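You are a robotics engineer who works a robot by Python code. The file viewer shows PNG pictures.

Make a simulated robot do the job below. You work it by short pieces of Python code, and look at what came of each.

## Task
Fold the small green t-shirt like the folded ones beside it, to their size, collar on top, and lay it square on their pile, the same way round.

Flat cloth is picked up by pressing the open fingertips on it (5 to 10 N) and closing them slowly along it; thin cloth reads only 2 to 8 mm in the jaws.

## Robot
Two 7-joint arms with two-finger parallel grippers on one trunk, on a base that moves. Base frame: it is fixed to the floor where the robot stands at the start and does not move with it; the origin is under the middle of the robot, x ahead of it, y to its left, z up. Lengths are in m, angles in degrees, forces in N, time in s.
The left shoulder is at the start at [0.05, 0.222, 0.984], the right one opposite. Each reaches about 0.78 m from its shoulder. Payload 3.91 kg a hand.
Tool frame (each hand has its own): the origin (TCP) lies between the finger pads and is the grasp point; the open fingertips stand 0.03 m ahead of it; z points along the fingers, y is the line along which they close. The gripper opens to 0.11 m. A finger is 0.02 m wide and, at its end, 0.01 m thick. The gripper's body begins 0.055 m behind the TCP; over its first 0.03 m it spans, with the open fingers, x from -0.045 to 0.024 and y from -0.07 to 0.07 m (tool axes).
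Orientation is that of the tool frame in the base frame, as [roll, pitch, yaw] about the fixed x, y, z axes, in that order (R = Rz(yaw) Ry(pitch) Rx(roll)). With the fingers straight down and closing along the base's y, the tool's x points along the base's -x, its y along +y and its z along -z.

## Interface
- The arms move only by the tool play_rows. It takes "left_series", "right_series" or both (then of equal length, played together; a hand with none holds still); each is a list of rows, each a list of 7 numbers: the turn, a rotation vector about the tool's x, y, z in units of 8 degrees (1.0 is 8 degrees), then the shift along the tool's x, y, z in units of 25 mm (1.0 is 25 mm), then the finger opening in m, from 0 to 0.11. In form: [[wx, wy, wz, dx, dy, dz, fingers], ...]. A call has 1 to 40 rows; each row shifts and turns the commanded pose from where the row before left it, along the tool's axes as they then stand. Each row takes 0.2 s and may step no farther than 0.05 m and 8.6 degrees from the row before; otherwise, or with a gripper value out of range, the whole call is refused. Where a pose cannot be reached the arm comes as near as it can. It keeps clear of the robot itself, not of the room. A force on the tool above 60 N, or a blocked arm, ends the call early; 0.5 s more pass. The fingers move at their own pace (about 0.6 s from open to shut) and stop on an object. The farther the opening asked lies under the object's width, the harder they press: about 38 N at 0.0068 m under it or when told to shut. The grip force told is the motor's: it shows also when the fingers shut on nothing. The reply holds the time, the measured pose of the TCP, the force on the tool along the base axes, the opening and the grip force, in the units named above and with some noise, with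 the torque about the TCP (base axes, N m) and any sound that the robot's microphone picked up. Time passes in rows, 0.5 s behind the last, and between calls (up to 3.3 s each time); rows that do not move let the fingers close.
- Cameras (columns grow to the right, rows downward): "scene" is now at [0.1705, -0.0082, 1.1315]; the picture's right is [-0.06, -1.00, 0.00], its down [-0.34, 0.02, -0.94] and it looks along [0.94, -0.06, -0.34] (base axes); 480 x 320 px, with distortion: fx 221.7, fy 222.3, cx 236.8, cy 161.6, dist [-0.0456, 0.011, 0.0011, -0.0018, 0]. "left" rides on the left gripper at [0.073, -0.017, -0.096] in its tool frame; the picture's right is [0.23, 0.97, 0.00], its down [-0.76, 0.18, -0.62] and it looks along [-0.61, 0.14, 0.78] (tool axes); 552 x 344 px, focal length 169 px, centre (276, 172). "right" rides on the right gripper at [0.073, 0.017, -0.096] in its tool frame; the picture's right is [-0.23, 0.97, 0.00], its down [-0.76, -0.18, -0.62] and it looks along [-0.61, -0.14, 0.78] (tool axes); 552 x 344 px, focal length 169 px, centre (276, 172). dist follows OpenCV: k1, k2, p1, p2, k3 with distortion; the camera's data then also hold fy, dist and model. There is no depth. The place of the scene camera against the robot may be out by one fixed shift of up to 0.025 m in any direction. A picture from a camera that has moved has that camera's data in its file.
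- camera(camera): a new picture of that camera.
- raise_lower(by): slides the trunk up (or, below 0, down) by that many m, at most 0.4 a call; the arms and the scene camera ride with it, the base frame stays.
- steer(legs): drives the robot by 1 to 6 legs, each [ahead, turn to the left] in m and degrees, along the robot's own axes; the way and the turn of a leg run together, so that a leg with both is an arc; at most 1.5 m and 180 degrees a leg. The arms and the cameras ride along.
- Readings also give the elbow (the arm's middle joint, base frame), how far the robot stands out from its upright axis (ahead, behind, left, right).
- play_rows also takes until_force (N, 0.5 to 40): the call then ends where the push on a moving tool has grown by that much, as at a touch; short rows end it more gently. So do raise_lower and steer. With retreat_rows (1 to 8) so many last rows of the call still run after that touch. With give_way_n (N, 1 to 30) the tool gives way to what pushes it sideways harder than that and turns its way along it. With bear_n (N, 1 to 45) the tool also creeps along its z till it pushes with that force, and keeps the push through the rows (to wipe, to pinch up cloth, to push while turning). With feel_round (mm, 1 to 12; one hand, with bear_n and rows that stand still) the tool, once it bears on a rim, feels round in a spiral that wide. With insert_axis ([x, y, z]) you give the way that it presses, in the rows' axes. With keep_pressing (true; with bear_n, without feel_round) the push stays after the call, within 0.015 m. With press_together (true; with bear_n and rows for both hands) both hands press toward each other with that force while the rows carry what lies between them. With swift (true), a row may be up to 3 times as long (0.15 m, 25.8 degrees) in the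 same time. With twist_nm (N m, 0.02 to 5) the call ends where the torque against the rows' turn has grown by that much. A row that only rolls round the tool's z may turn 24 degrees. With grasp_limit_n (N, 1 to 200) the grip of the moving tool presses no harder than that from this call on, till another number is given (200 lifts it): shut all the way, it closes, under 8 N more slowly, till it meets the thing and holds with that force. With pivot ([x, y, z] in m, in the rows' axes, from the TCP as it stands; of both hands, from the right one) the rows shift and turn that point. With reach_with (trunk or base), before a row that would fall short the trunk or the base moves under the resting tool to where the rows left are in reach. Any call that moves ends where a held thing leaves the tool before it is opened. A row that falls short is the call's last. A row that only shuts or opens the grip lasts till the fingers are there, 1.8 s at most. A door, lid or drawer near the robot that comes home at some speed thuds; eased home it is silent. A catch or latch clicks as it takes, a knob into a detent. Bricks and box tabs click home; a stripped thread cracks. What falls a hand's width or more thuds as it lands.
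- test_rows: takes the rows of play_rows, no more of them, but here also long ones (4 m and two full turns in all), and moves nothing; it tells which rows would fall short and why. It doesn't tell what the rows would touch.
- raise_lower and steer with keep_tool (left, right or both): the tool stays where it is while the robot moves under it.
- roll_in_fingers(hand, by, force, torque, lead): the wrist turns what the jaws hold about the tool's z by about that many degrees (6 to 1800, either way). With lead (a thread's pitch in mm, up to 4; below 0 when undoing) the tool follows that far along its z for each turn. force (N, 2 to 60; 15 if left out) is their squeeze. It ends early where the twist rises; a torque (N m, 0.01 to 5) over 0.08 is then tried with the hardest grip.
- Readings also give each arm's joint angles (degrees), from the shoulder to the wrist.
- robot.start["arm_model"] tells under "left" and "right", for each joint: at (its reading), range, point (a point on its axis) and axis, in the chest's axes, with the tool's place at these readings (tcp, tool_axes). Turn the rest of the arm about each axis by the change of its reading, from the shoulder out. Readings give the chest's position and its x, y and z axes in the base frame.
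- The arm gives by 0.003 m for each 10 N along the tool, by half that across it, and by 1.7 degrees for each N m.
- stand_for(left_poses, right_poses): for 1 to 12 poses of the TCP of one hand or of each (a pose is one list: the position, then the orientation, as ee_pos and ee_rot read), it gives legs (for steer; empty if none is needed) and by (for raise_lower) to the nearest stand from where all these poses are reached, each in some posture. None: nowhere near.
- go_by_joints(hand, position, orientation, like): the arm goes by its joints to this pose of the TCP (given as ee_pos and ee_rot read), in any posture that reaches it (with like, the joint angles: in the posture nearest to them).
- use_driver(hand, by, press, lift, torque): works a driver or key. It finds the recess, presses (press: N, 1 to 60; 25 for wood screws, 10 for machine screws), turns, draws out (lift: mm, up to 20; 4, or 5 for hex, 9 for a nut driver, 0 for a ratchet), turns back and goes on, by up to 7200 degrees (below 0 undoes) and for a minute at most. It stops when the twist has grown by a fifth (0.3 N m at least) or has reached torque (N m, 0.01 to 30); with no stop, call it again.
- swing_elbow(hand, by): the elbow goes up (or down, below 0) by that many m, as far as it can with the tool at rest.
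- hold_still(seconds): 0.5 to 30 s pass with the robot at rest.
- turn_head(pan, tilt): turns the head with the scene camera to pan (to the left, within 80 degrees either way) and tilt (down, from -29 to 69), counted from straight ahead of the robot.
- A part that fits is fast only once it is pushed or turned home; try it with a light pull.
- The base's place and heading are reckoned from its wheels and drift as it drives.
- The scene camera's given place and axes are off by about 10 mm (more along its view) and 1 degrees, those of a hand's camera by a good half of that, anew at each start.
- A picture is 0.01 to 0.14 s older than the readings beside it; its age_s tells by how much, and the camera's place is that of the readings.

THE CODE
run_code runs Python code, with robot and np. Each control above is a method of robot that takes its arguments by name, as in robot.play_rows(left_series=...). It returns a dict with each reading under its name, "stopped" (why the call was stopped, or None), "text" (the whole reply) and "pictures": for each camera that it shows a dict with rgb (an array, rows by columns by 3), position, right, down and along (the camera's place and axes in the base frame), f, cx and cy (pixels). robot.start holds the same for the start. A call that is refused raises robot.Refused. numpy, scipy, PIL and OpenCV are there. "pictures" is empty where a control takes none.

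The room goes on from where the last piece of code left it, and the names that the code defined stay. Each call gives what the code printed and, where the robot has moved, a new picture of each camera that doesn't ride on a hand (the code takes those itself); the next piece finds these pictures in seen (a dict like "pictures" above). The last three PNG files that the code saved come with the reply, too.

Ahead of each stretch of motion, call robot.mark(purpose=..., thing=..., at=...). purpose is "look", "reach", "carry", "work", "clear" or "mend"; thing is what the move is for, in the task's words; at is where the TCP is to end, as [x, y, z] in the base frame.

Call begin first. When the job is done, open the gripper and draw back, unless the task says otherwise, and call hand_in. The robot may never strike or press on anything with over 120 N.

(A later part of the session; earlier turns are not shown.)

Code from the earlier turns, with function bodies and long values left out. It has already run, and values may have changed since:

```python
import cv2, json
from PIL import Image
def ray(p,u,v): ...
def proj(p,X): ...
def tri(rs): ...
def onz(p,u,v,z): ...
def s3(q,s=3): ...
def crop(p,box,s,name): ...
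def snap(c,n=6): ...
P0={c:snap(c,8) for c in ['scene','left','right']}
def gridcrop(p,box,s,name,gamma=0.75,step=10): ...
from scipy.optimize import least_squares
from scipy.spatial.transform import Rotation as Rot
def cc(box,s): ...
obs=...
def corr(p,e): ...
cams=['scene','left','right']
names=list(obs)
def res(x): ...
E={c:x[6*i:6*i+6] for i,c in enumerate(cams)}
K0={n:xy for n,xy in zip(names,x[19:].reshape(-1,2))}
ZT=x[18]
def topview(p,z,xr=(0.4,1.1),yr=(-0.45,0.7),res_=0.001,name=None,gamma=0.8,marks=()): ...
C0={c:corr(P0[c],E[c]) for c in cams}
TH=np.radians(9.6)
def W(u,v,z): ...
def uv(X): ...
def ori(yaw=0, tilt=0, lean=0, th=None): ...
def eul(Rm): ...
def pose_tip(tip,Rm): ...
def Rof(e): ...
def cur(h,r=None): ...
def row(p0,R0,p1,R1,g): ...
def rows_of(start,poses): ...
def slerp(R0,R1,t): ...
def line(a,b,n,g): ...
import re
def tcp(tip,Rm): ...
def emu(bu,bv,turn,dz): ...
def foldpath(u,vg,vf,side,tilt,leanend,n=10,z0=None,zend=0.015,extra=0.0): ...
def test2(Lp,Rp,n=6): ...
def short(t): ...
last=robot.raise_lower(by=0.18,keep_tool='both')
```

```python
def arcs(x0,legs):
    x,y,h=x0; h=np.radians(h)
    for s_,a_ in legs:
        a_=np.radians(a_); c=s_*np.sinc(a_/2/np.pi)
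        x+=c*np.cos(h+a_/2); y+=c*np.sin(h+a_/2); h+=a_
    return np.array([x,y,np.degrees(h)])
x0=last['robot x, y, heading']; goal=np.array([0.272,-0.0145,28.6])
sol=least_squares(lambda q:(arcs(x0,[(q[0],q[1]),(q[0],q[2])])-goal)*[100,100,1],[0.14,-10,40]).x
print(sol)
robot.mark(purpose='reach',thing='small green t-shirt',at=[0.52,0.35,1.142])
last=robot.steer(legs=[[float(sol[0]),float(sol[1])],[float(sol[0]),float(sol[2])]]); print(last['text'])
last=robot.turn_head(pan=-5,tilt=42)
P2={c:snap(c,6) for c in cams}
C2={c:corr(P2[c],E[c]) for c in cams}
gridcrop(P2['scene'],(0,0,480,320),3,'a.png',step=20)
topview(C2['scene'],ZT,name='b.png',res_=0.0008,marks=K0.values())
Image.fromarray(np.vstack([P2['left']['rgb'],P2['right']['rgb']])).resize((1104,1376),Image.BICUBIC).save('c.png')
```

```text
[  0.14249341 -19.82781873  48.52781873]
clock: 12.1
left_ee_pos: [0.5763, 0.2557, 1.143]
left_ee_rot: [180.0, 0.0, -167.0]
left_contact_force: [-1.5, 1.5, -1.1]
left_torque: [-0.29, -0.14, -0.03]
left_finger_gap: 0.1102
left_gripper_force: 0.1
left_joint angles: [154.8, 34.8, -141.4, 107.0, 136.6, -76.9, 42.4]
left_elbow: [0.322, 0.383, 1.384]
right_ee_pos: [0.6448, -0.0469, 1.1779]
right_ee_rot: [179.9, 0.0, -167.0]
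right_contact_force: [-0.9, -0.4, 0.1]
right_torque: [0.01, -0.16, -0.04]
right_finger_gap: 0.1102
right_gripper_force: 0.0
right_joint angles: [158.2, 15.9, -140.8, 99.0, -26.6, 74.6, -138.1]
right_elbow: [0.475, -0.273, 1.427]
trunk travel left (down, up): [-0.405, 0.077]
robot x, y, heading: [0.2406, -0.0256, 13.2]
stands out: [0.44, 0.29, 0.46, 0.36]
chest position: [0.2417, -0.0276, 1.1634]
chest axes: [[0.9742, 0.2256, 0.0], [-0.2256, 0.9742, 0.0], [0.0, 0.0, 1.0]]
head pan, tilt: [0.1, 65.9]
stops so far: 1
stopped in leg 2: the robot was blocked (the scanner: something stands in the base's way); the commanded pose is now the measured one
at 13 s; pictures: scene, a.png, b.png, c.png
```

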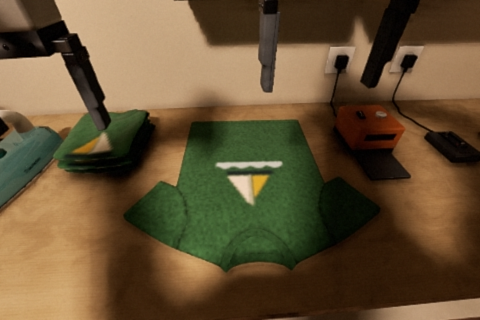

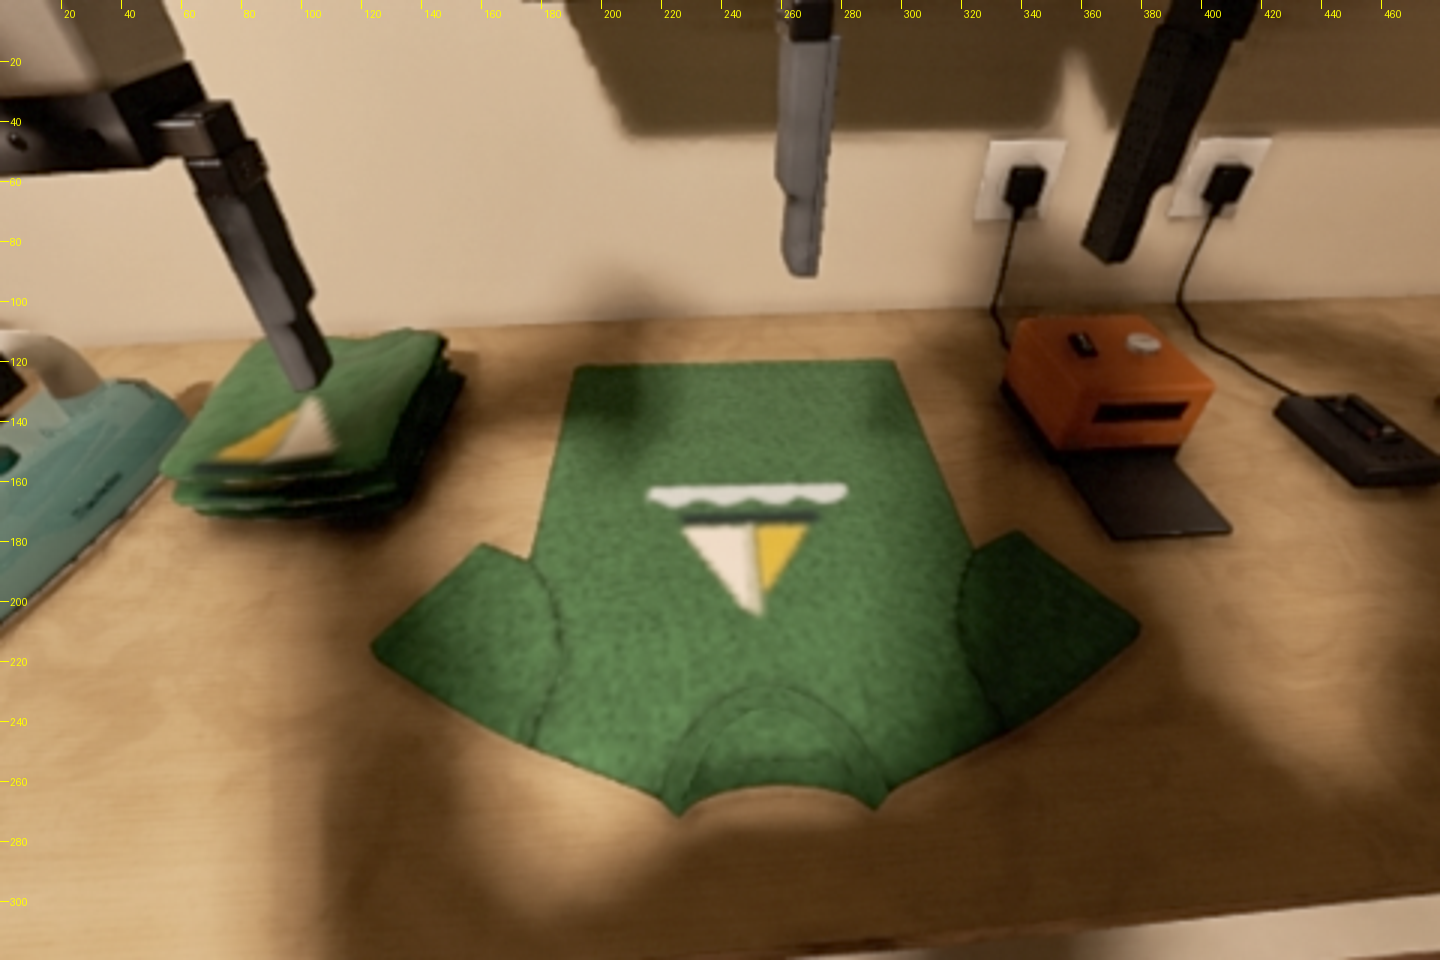

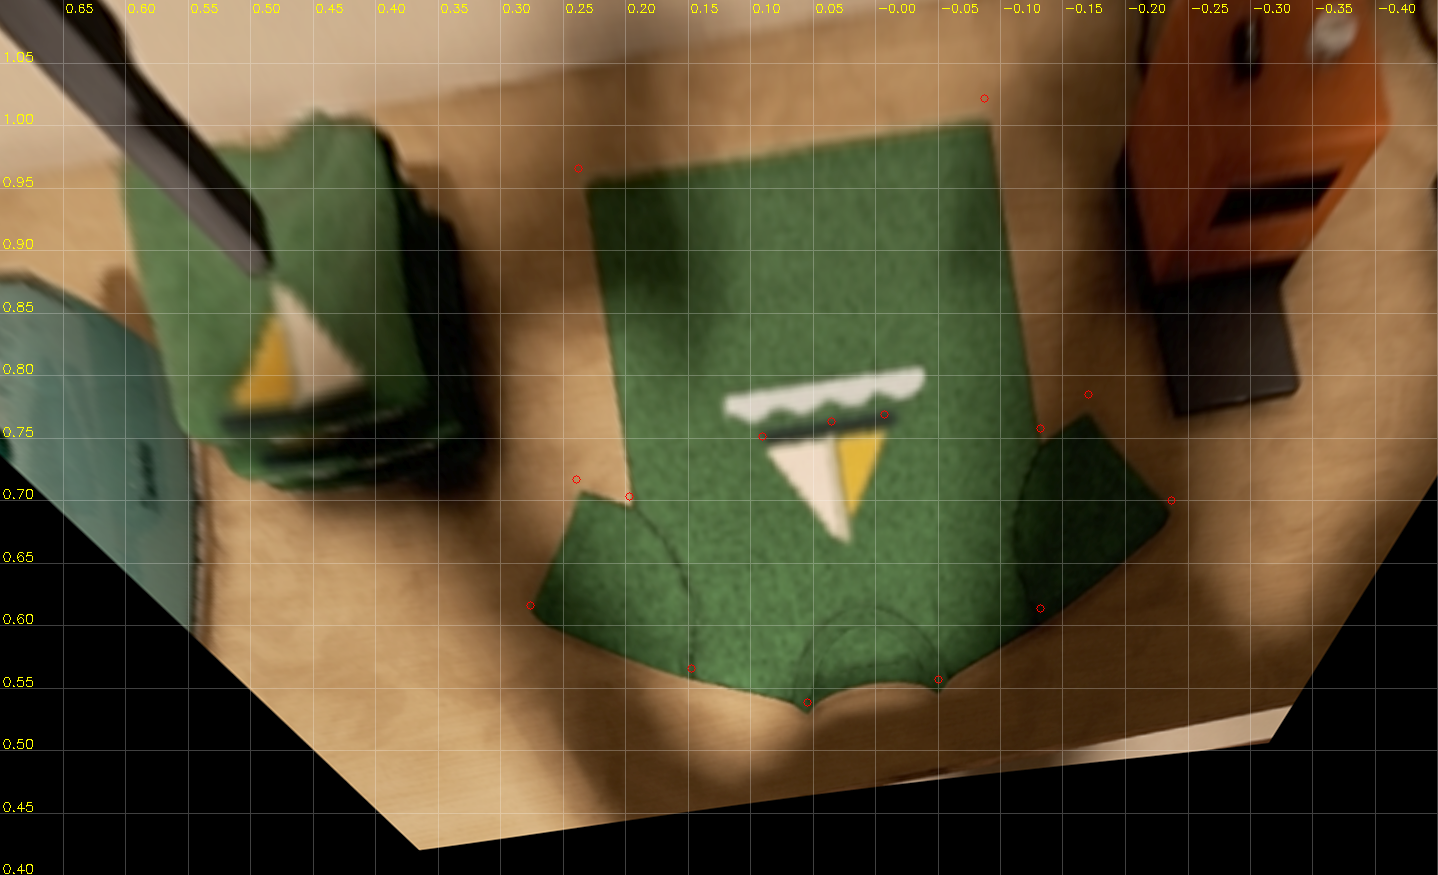

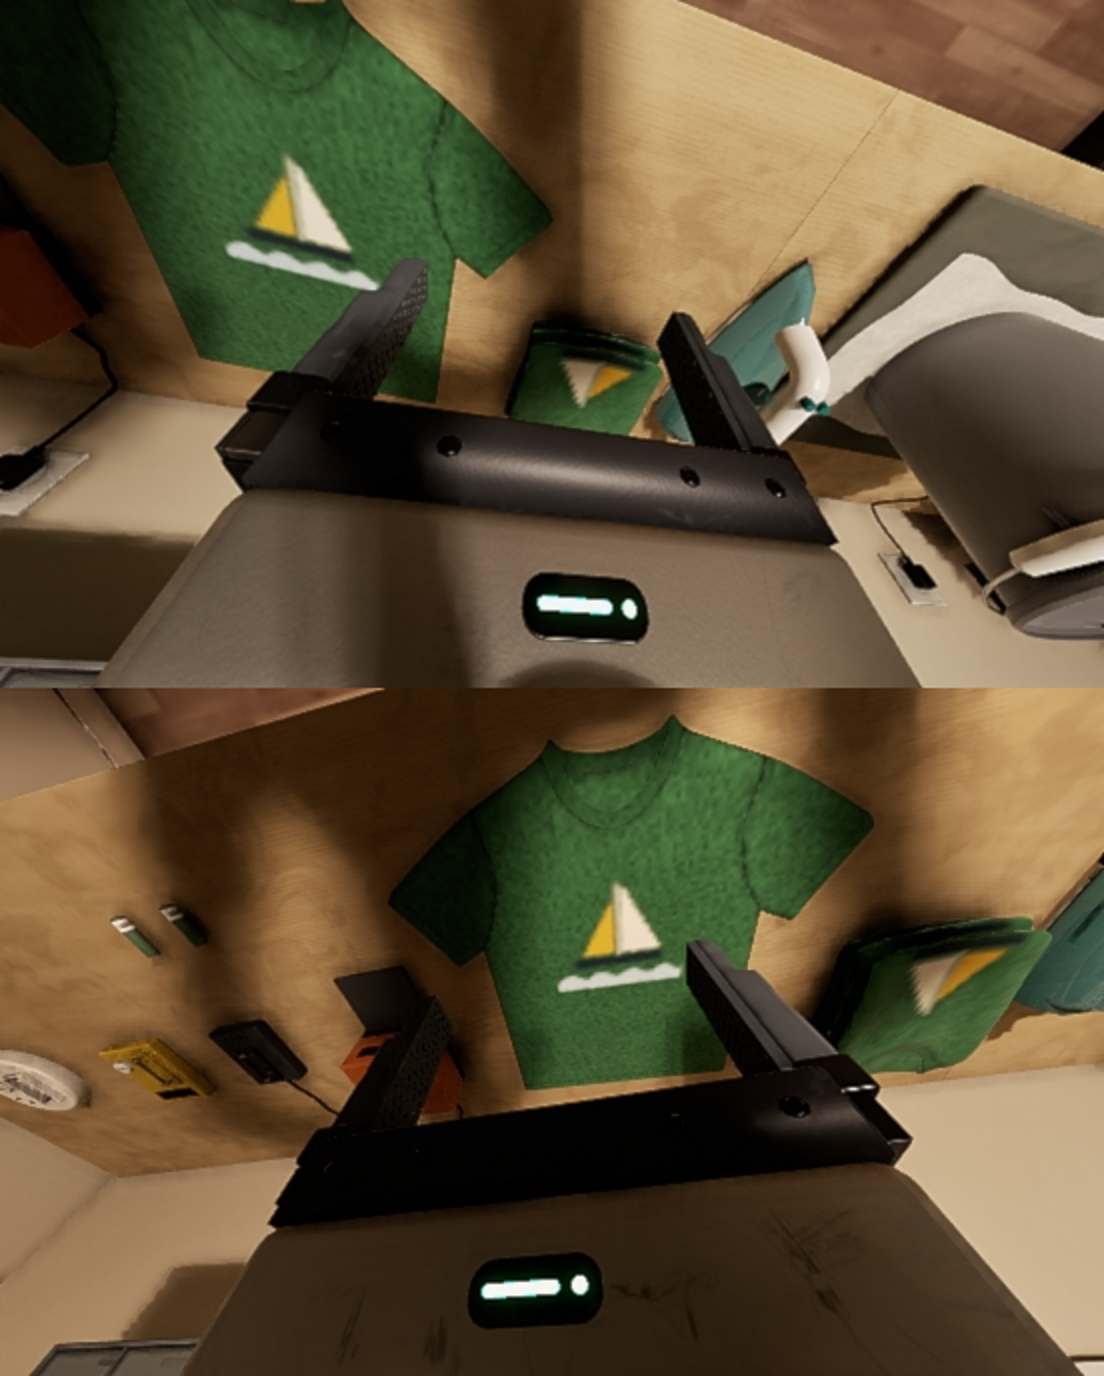

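```python
gridcrop(P2['scene'],(110,105,390,280),6,'a.png',gamma=0.6)
gridcrop(P2['left'],(10,0,350,220),5,'b.png',gamma=0.6)
gridcrop(P2['right'],(180,0,540,215),5,'c.png',gamma=0.6)
```

```text
at 13 s; pictures: a.png, b.png, c.png
```

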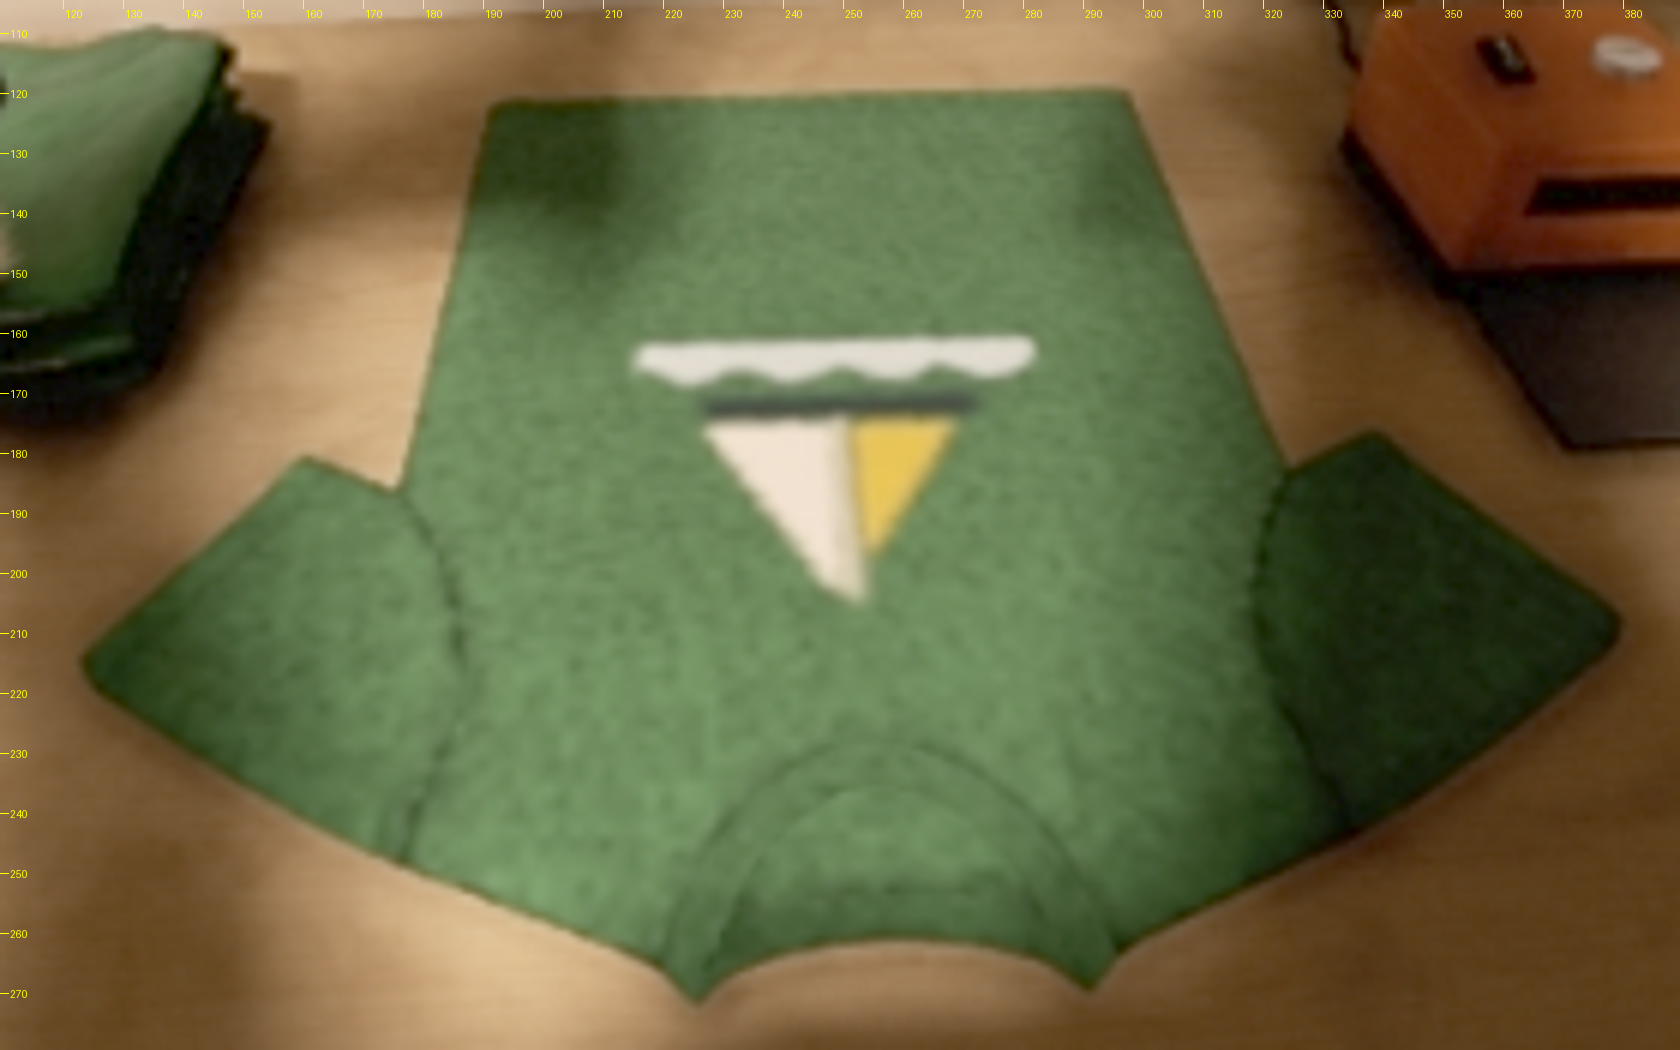

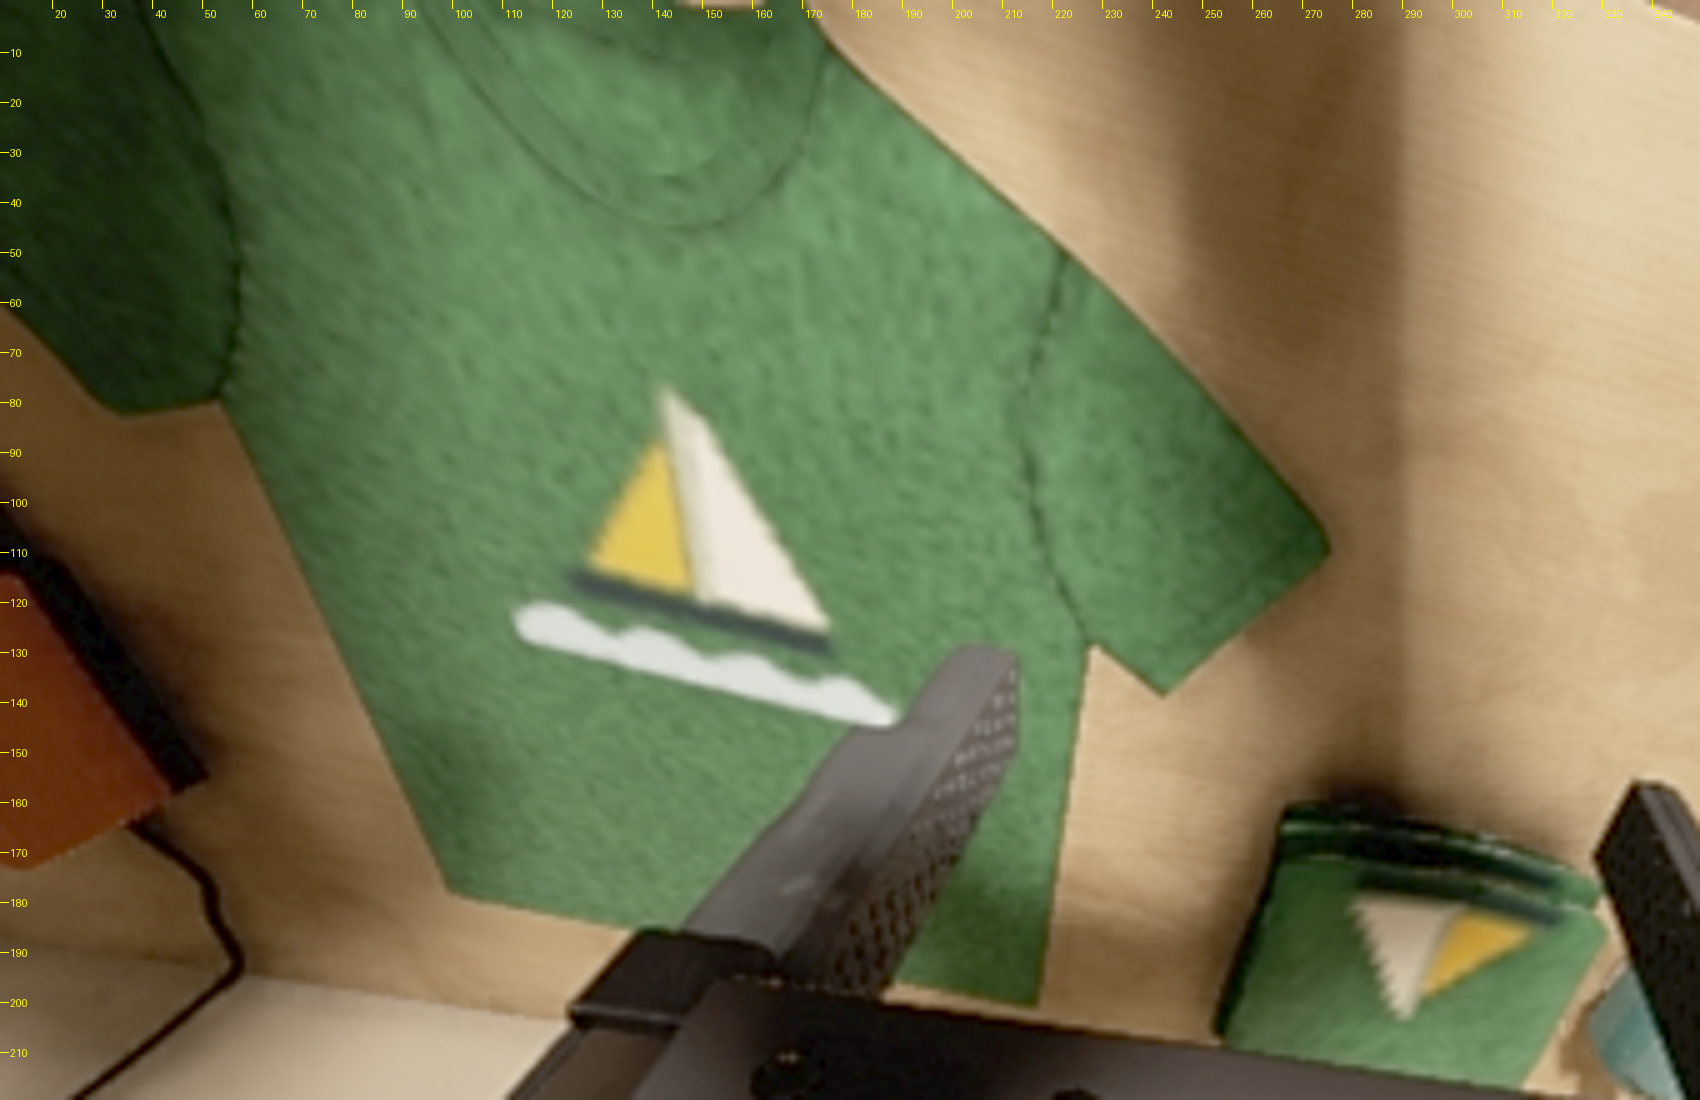

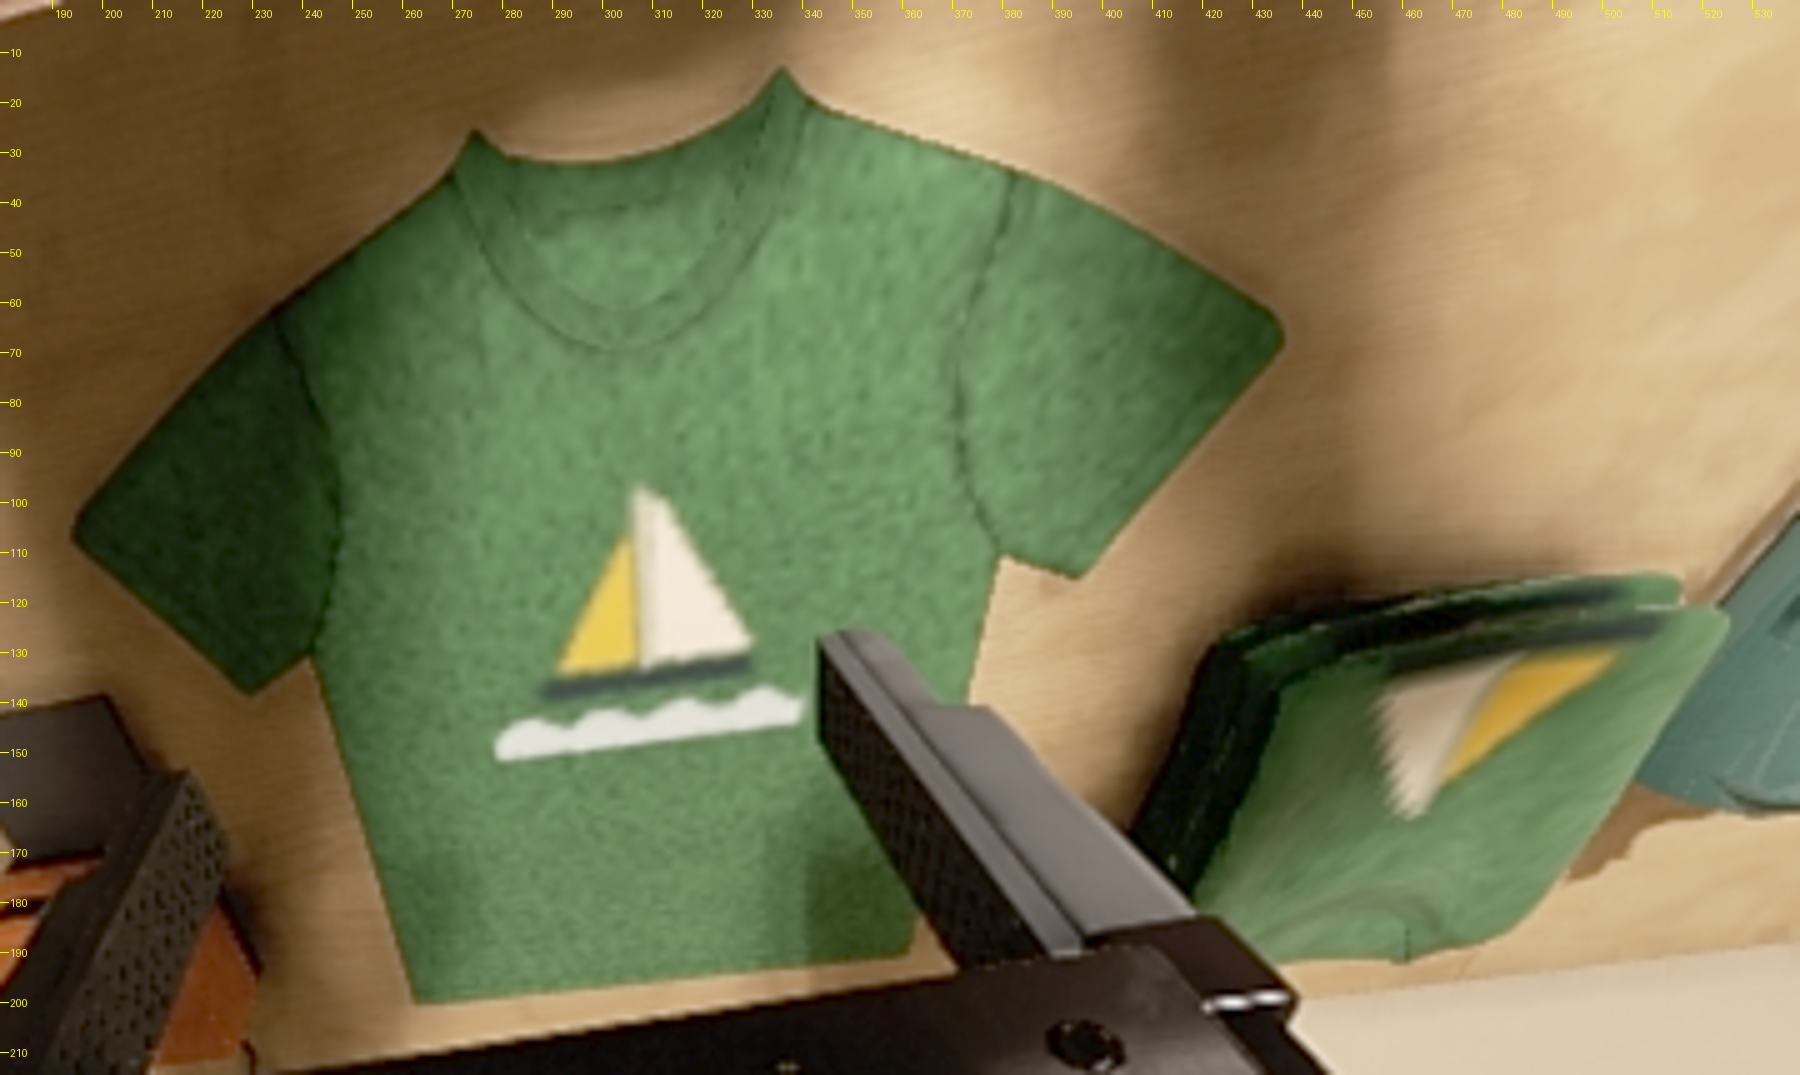

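```python
S=cc((110,105),6);L=cc((10,0),5);R=cc((180,0),5)
obs2={'Ltip':{'scene':S(79,660),'left':L(1333,550),'right':R(1287,343)},
'Llow':{'scene':S(304,455),'left':L(1163,698),'right':R(1078,581)},
'Lpit':{'scene':S(398,492),'left':L(1092,642),'right':R(1001,553)},
'Rcol':{'scene':S(1089,994),'right':R(474,127)},
'Lcol':{'scene':S(696,1007),'right':R(783,64)},
'Rtip':{'scene':S(1624,622),'right':R(70,538)},
'Rlow':{'scene':S(1375,428),'left':L(120,418),'right':R(249,697)},
'Rpit':{'scene':S(1287,470),'left':L(220,400),'right':R(311,655)},
'Lsh':{'scene':S(403,864),'left':L(1065,249),'right':R(1017,171)},
'Rsh':{'scene':S(1357,834),'right':R(274,310)},
'wcorner':{'scene':S(700,427),'left':L(832,630),'right':R(757,645)},
'ycorner':{'scene':S(959,420),'left':L(585,567),'right':R(554,675)},
'ywbase':{'scene':S(850,422),'left':L(695,595),'right':R(638,667)},
'hemL':{'scene':S(490,102),'left':L(1039,1008),'right':R(910,955)},'hemR':{'scene':S(1129,89),'left':L(448,891),'right':R(415,1005)},
}
def corr2(c,p,E,head=0.0,od=None):
    q=corr(p,E[c])
    if c=='scene': q['position']=q['position']+Rot.from_euler('z',head,degrees=True).apply(E['shift'])
    if od is not None:
        Rz=Rot.from_euler('z',od[2]); 
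        q['position']=Rz.apply(q['position'])+[od[0],od[1],0]
        for k in('right','down','along'): q[k]=Rz.apply(q[k])
    return q
st2=last
ft=[]
for h,sy,q in (('right',1,(802,276)),('right',-1,(1108,262)),('left',-1,(308,389))):
    p,Rm=cur(h,st2); ft.append((p+Rm@[0.008,sy*0.06,0.03],s3(q)))
def unpack(x):
    E={c:x[6*i:6*i+6] for i,c in enumerate(cams)}; E['shift']=x[18:21]
    return E,x[21],x[22:25],x[25:].reshape(-1,2)
def res(x):
    E,z,od,XY=unpack(x); r=[]
    for c in cams:
        for PP,ob,hd,o_ in ((P0,obs,0,od),(P2,obs2,13.2,None)):
            q=corr2(c,PP[c],E,hd,o_)
            for n,xy in zip(names,XY):
                if c in ob[n]: r+=list((proj(q,[*xy,z])[0][0]-ob[n][c])/0.5)
        sp,sr=(0.008,np.radians(0.8)) if c=='scene' else (0.004,np.radians(0.5))
        r+=list(E[c][:3]/sp)+list(E[c][3:]/sr)
    q=corr2('scene',P2['scene'],E,13.2)
    for X,ob in ft: r+=list((proj(q,X)[0][0]-ob)/2.0)
    r+=list(E['shift']/0.014)+list(od/[0.01,0.01,0.015])
    return np.array(r)
x0=np.r_[np.zeros(21),ZT,0,0,0,np.array([K0[n] for n in names]).ravel()]
s=least_squares(res,x0); cov=np.linalg.inv(s.jac.T@s.jac)
E2,z2,od,XY=unpack(s.x)
print('cost',s.cost,len(s.fun),'z',z2,np.sqrt(cov[21,21]),'od',od, s.fun[-12:-6]*2)
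for c in cams: print(c,E2[c][:3].round(4),np.degrees(E2[c][3:]).round(2))
print(E2['shift'])
K=dict(zip(names,XY))
dv=sum(K['L'+k]-K['R'+k] for k in('tip','low','pit','sh'))+K['hemL']-K['hemR']
TH=np.arctan2(dv[1],dv[0])-np.pi/2; O=(K['Lcol']+K['Rcol'])/2; ZT=z2
U=np.array([np.cos(TH),np.sin(TH),0]);V=np.array([-np.sin(TH),np.cos(TH),0])
print(np.degrees(TH),O)
for n in names: print(n,uv(K[n]).round(4))
print('base',uv(last['robot x, y, heading']))
def cal(c,p): return corr2(c,p,E2,last['robot x, y, heading'][2])
def tv(p,z,ur=(-0.08,0.55),vr=(-0.32,0.6),res_=0.0008,name=None,gamma=0.65,marks=(),grid=True):
    us=np.arange(ur[1],ur[0],-res_); vs=np.arange(vr[1],vr[0],-res_)
    A,B=np.meshgrid(us,vs,indexing='ij')
    X=np.array([*O,z])+A.reshape(-1,1)*U+B.reshape(-1,1)*V
    q,dep=proj(p,X); q[dep<=0.01]=-100
    m=q.reshape(*A.shape,2).astype(np.float32)
    im=cv2.remap(p['rgb'],m[...,0],m[...,1],cv2.INTER_CUBIC)
    im=(255*(im/255.)**gamma).astype(np.uint8).copy(); ov=im.copy()
    for g in np.arange(np.ceil(ur[0]/.05)*.05,ur[1],.05):
        r_=int(round((ur[1]-g)/res_)); cv2.line(ov,(0,r_),(im.shape[1],r_),(255,255,255),1)
        for I in(im,ov): cv2.putText(I,f'{g:.2f}',(2,r_-2),0,0.45,(255,255,0),1)
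    for g in np.arange(np.ceil(vr[0]/.05)*.05,vr[1],.05):
        c_=int(round((vr[1]-g)/res_)); cv2.line(ov,(c_,0),(c_,im.shape[0]),(255,255,255),1)
        for I in(im,ov): cv2.putText(I,f'{g:.2f}',(c_+2,12),0,0.4,(255,255,0),1)
    im=cv2.addWeighted(im,0.75,ov,0.25,0)
    for mk in marks: cv2.circle(im,(int((vr[1]-mk[1])/res_),int((ur[1]-mk[0])/res_)),4,(255,0,0),1)
    if name: Image.fromarray(im).save(name)
    return im
C2={c:cal(c,P2[c]) for c in cams}
print('pile apex',tri([ray(C2['left'],*L(1405,1020)),ray(C2['right'],*R(1412,820)),ray(C2['scene'],*s3((313,394)))]))
print('pile yc',tri([ray(C2['left'],*L(1532,935)),ray(C2['right'],*R(1625,650)),ray(C2['scene'],*s3((215,461)))]))
print('pile wc',tri([ray(C2['left'],*L(1348,898)),ray(C2['right'],*R(1376,692)),ray(C2['scene'],*s3((340,452)))]))
Image.fromarray(np.hstack([tv(C2[c],0.925,ur=(0.18,0.52),vr=(0.22,0.52),res_=0.0005) for c in cams])).save('a.png')
tv(C2['scene'],ZT,name='b.png',marks=[uv(k) for k in K.values()]);
```

```text
cost 35.60393828093651 182 z 0.8791400450682509 0.0046305784847838205 od [-0.00129603  0.00698943 -0.01051747] [ 0.98508634 -0.68239076  2.47375313 -0.33656405 -2.91409933  0.48694038]
scene [-0.0045  0.0013 -0.0023] [-0.69  0.61  1.14]
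left [ 0.0015 -0.0007 -0.0071] [-0.53 -0.65  0.39]
right [-0.0035  0.0006 -0.007 ] [ 0.01 -0.47  0.09]
[ 0.00947832  0.01217065 -0.01088648]
8.234648761741196 [ 5.41143675e-01 -9.86514020e-05]
Ltip [0.1145 0.2605]
Llow [0.2057 0.2057]
Lpit [0.1867 0.1668]
Rcol [ 0.0001 -0.0535]
Rtip [ 0.1133 -0.2614]
Rlow [ 0.2063 -0.2077]
Rpit [ 0.187  -0.1671]
Lsh [0.0422 0.1403]
Rsh [ 0.0427 -0.1423]
wcorner [0.2159 0.0546]
ycorner [ 0.2171 -0.0463]
ywbase [ 0.218  -0.0033]
hemL [0.452 0.166]
hemR [ 0.4518 -0.167 ]
Lcol [-0.0001  0.0535]
base [-0.3010975   0.01780768]
pile apex (array([0.82009872, 0.4161534 , 0.93040598]), [0.0008, 0.0007, 0.0014])
pile yc (array([0.72694404, 0.43936284, 0.93517261]), [0.0024, 0.0015, 0.0026])
pile wc (array([0.74539298, 0.3450884 , 0.93597125]), [0.0015, 0.0009, 0.0016])
at 13 s; pictures: a.png, b.png
```

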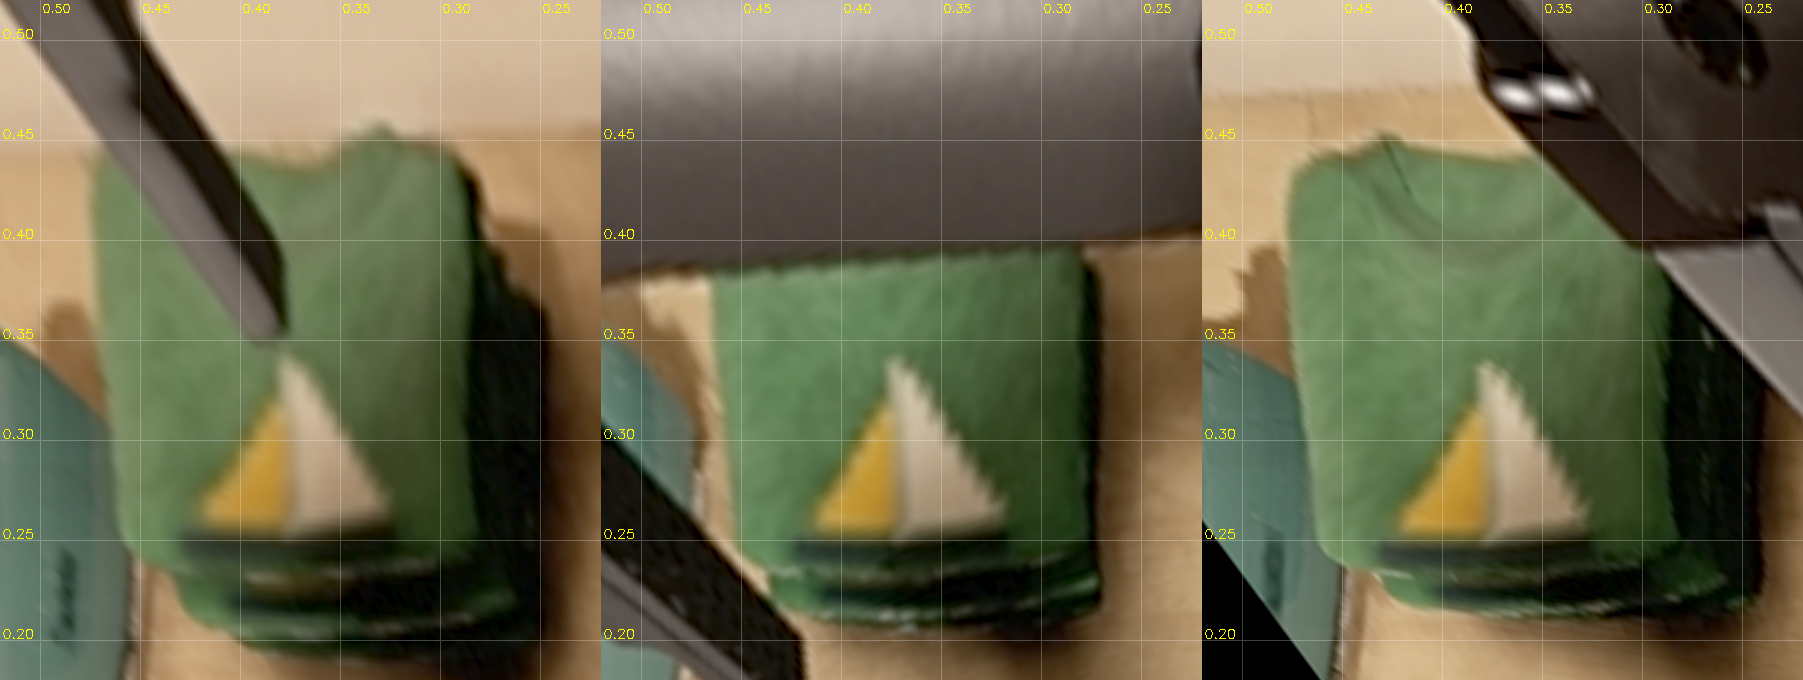

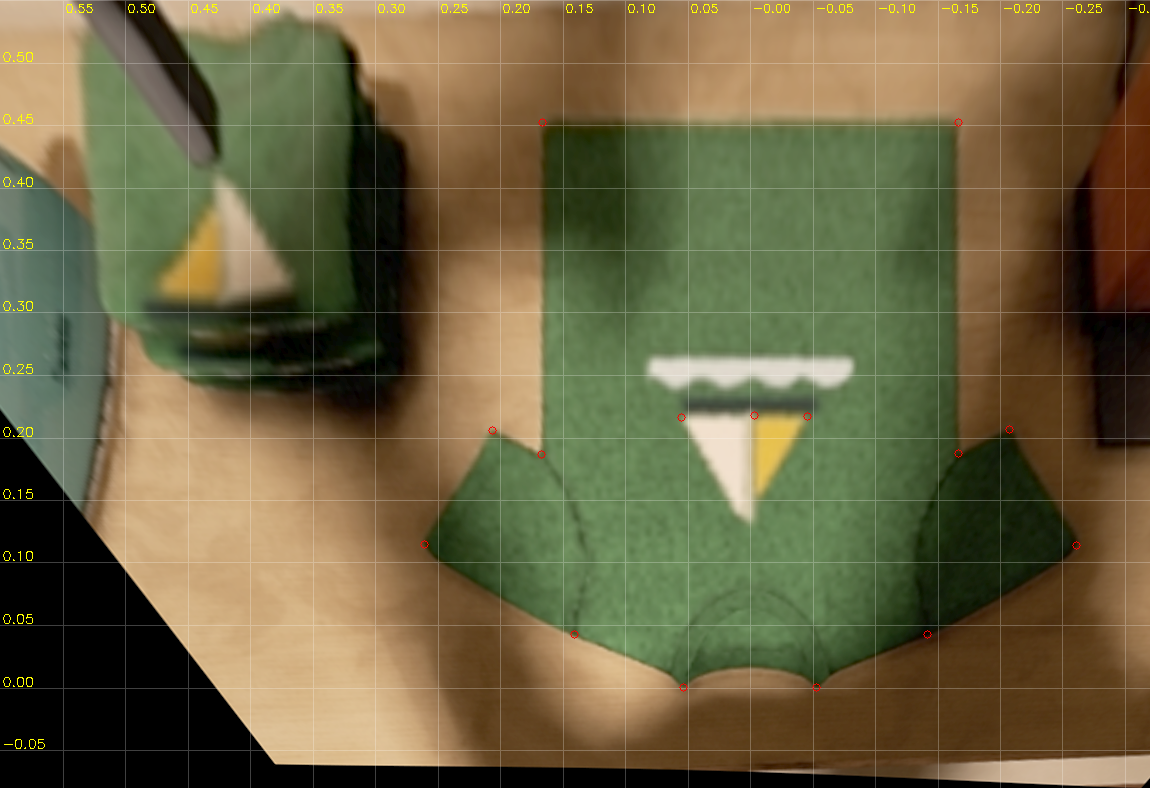

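```python
def emu_turn(turn):
    b=np.array([*last['robot x, y, heading'][:2],0]); d=np.radians(turn)+TH-np.radians(last['robot x, y, heading'][2])
    Rz=Rot.from_euler('z',-d).as_matrix()
    return lambda ps:[(b+Rz@(p-b),Rz@Rm,g) for p,Rm,g in ps]
for turn in (5,15,22,30):
  for tf in (30,36):
    T=emu_turn(turn)
    print('L',turn,tf,short(test2(T(foldpath(0.125,0.215,0.085,1,20,0)),T(foldpath(0.42,0.14,0.085,1,tf,30)))))
for turn in (-22,-30,-36):
  for tf in (30,36):
    T=emu_turn(turn)
    print('R',turn,tf,short(test2(T(foldpath(0.42,0.14,0.085,-1,tf,30)),T(foldpath(0.125,0.215,0.085,-1,20,0)))))
```

```text
L 5 30 [('right', '5, 6, 7, 8, 9, 10, 11, 12', 'joint 2 at its end (1 is at the shoulder)', '0.008', '0.0')]
L 5 36 [('right', '6, 7, 8, 9, 10, 11', 'joint 2 at its end (1 is at the shoulder)', '0.064', '5.0')]
L 15 30 [('right', '6, 7, 8', 'the arm is stretched', '0.03', '2.0')]
L 15 36 [('right', '6, 7', 'the arm is stretched', '0.01', '1.0')]
L 22 30 every row is in reach
L 22 36 every row is in reach
L 30 30 [('left', '15, 16, 17', 'joint 2 at its end (1 is at the shoulder)', '0.005', '0.0')]
L 30 36 [('left', '15, 16, 17', 'joint 2 at its end (1 is at the shoulder)', '0.005', '0.0')]
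R -22 30 [('left', '6, 7', 'the arm is stretched', '0.014', '1.0')]
R -22 36 every row is in reach
R -30 30 every row is in reach
R -30 36 every row is in reach
R -36 30 [('right', '15, 16, 17', 'joint 2 at its end (1 is at the shoulder)', '0.011', '0.0')]
R -36 36 [('right', '15, 16, 17', 'joint 2 at its end (1 is at the shoulder)', '0.011', '0.0')]
at 13 s; pictures: scene
```

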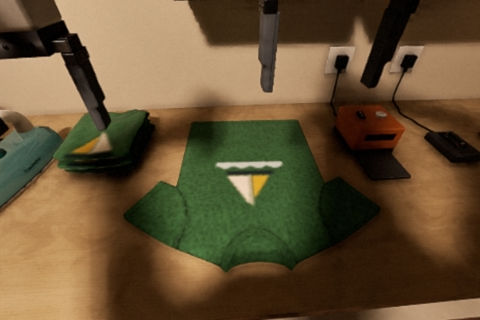

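```python
robot.mark(purpose='reach',thing='left side of the small green t-shirt',at=[0.465,0.35,1.143])
last=robot.steer(legs=[[0.0,19.0]]); print(last['text'])
P3={c:snap(c,4) for c in cams}; C3={c:cal(c,P3[c]) for c in cams}
mk=[uv(k) for k in K.values()]
for c,n in zip(cams,'abc'): tv(C3[c],ZT,name=n+'.png',marks=mk,vr=(-0.3,0.35),res_=0.0006)
```

```text
clock: 15.0
left_ee_pos: [0.4625, 0.3509, 1.1432]
left_ee_rot: [-180.0, 0.0, -147.4]
left_contact_force: [-1.0, 0.4, -1.4]
left_torque: [-0.16, -0.18, -0.09]
left_finger_gap: 0.1102
left_gripper_force: 0.1
left_joint angles: [154.8, 34.8, -141.3, 107.0, 136.6, -76.9, 42.5]
left_elbow: [0.18, 0.386, 1.384]
right_ee_pos: [0.6284, 0.0889, 1.1778]
right_ee_rot: [179.9, 0.0, -147.5]
right_contact_force: [-0.9, -0.2, 1.6]
right_torque: [0.06, -0.08, 0.0]
right_finger_gap: 0.1102
right_gripper_force: 0.1
right_joint angles: [158.2, 16.0, -140.7, 99.0, -26.6, 74.6, -138.1]
right_elbow: [0.544, -0.181, 1.427]
trunk travel left (down, up): [-0.405, 0.077]
robot x, y, heading: [0.2443, -0.0294, 32.6]
stands out: [0.44, 0.29, 0.46, 0.36]
chest position: [0.2418, -0.0278, 1.1634]
chest axes: [[0.8427, 0.5384, 0.0], [-0.5384, 0.8427, 0.0002], [0.0001, -0.0002, 1.0]]
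head pan, tilt: [-5.0, 42.0]
stops so far: 1
at 15 s; pictures: scene, a.png, b.png, c.png
```

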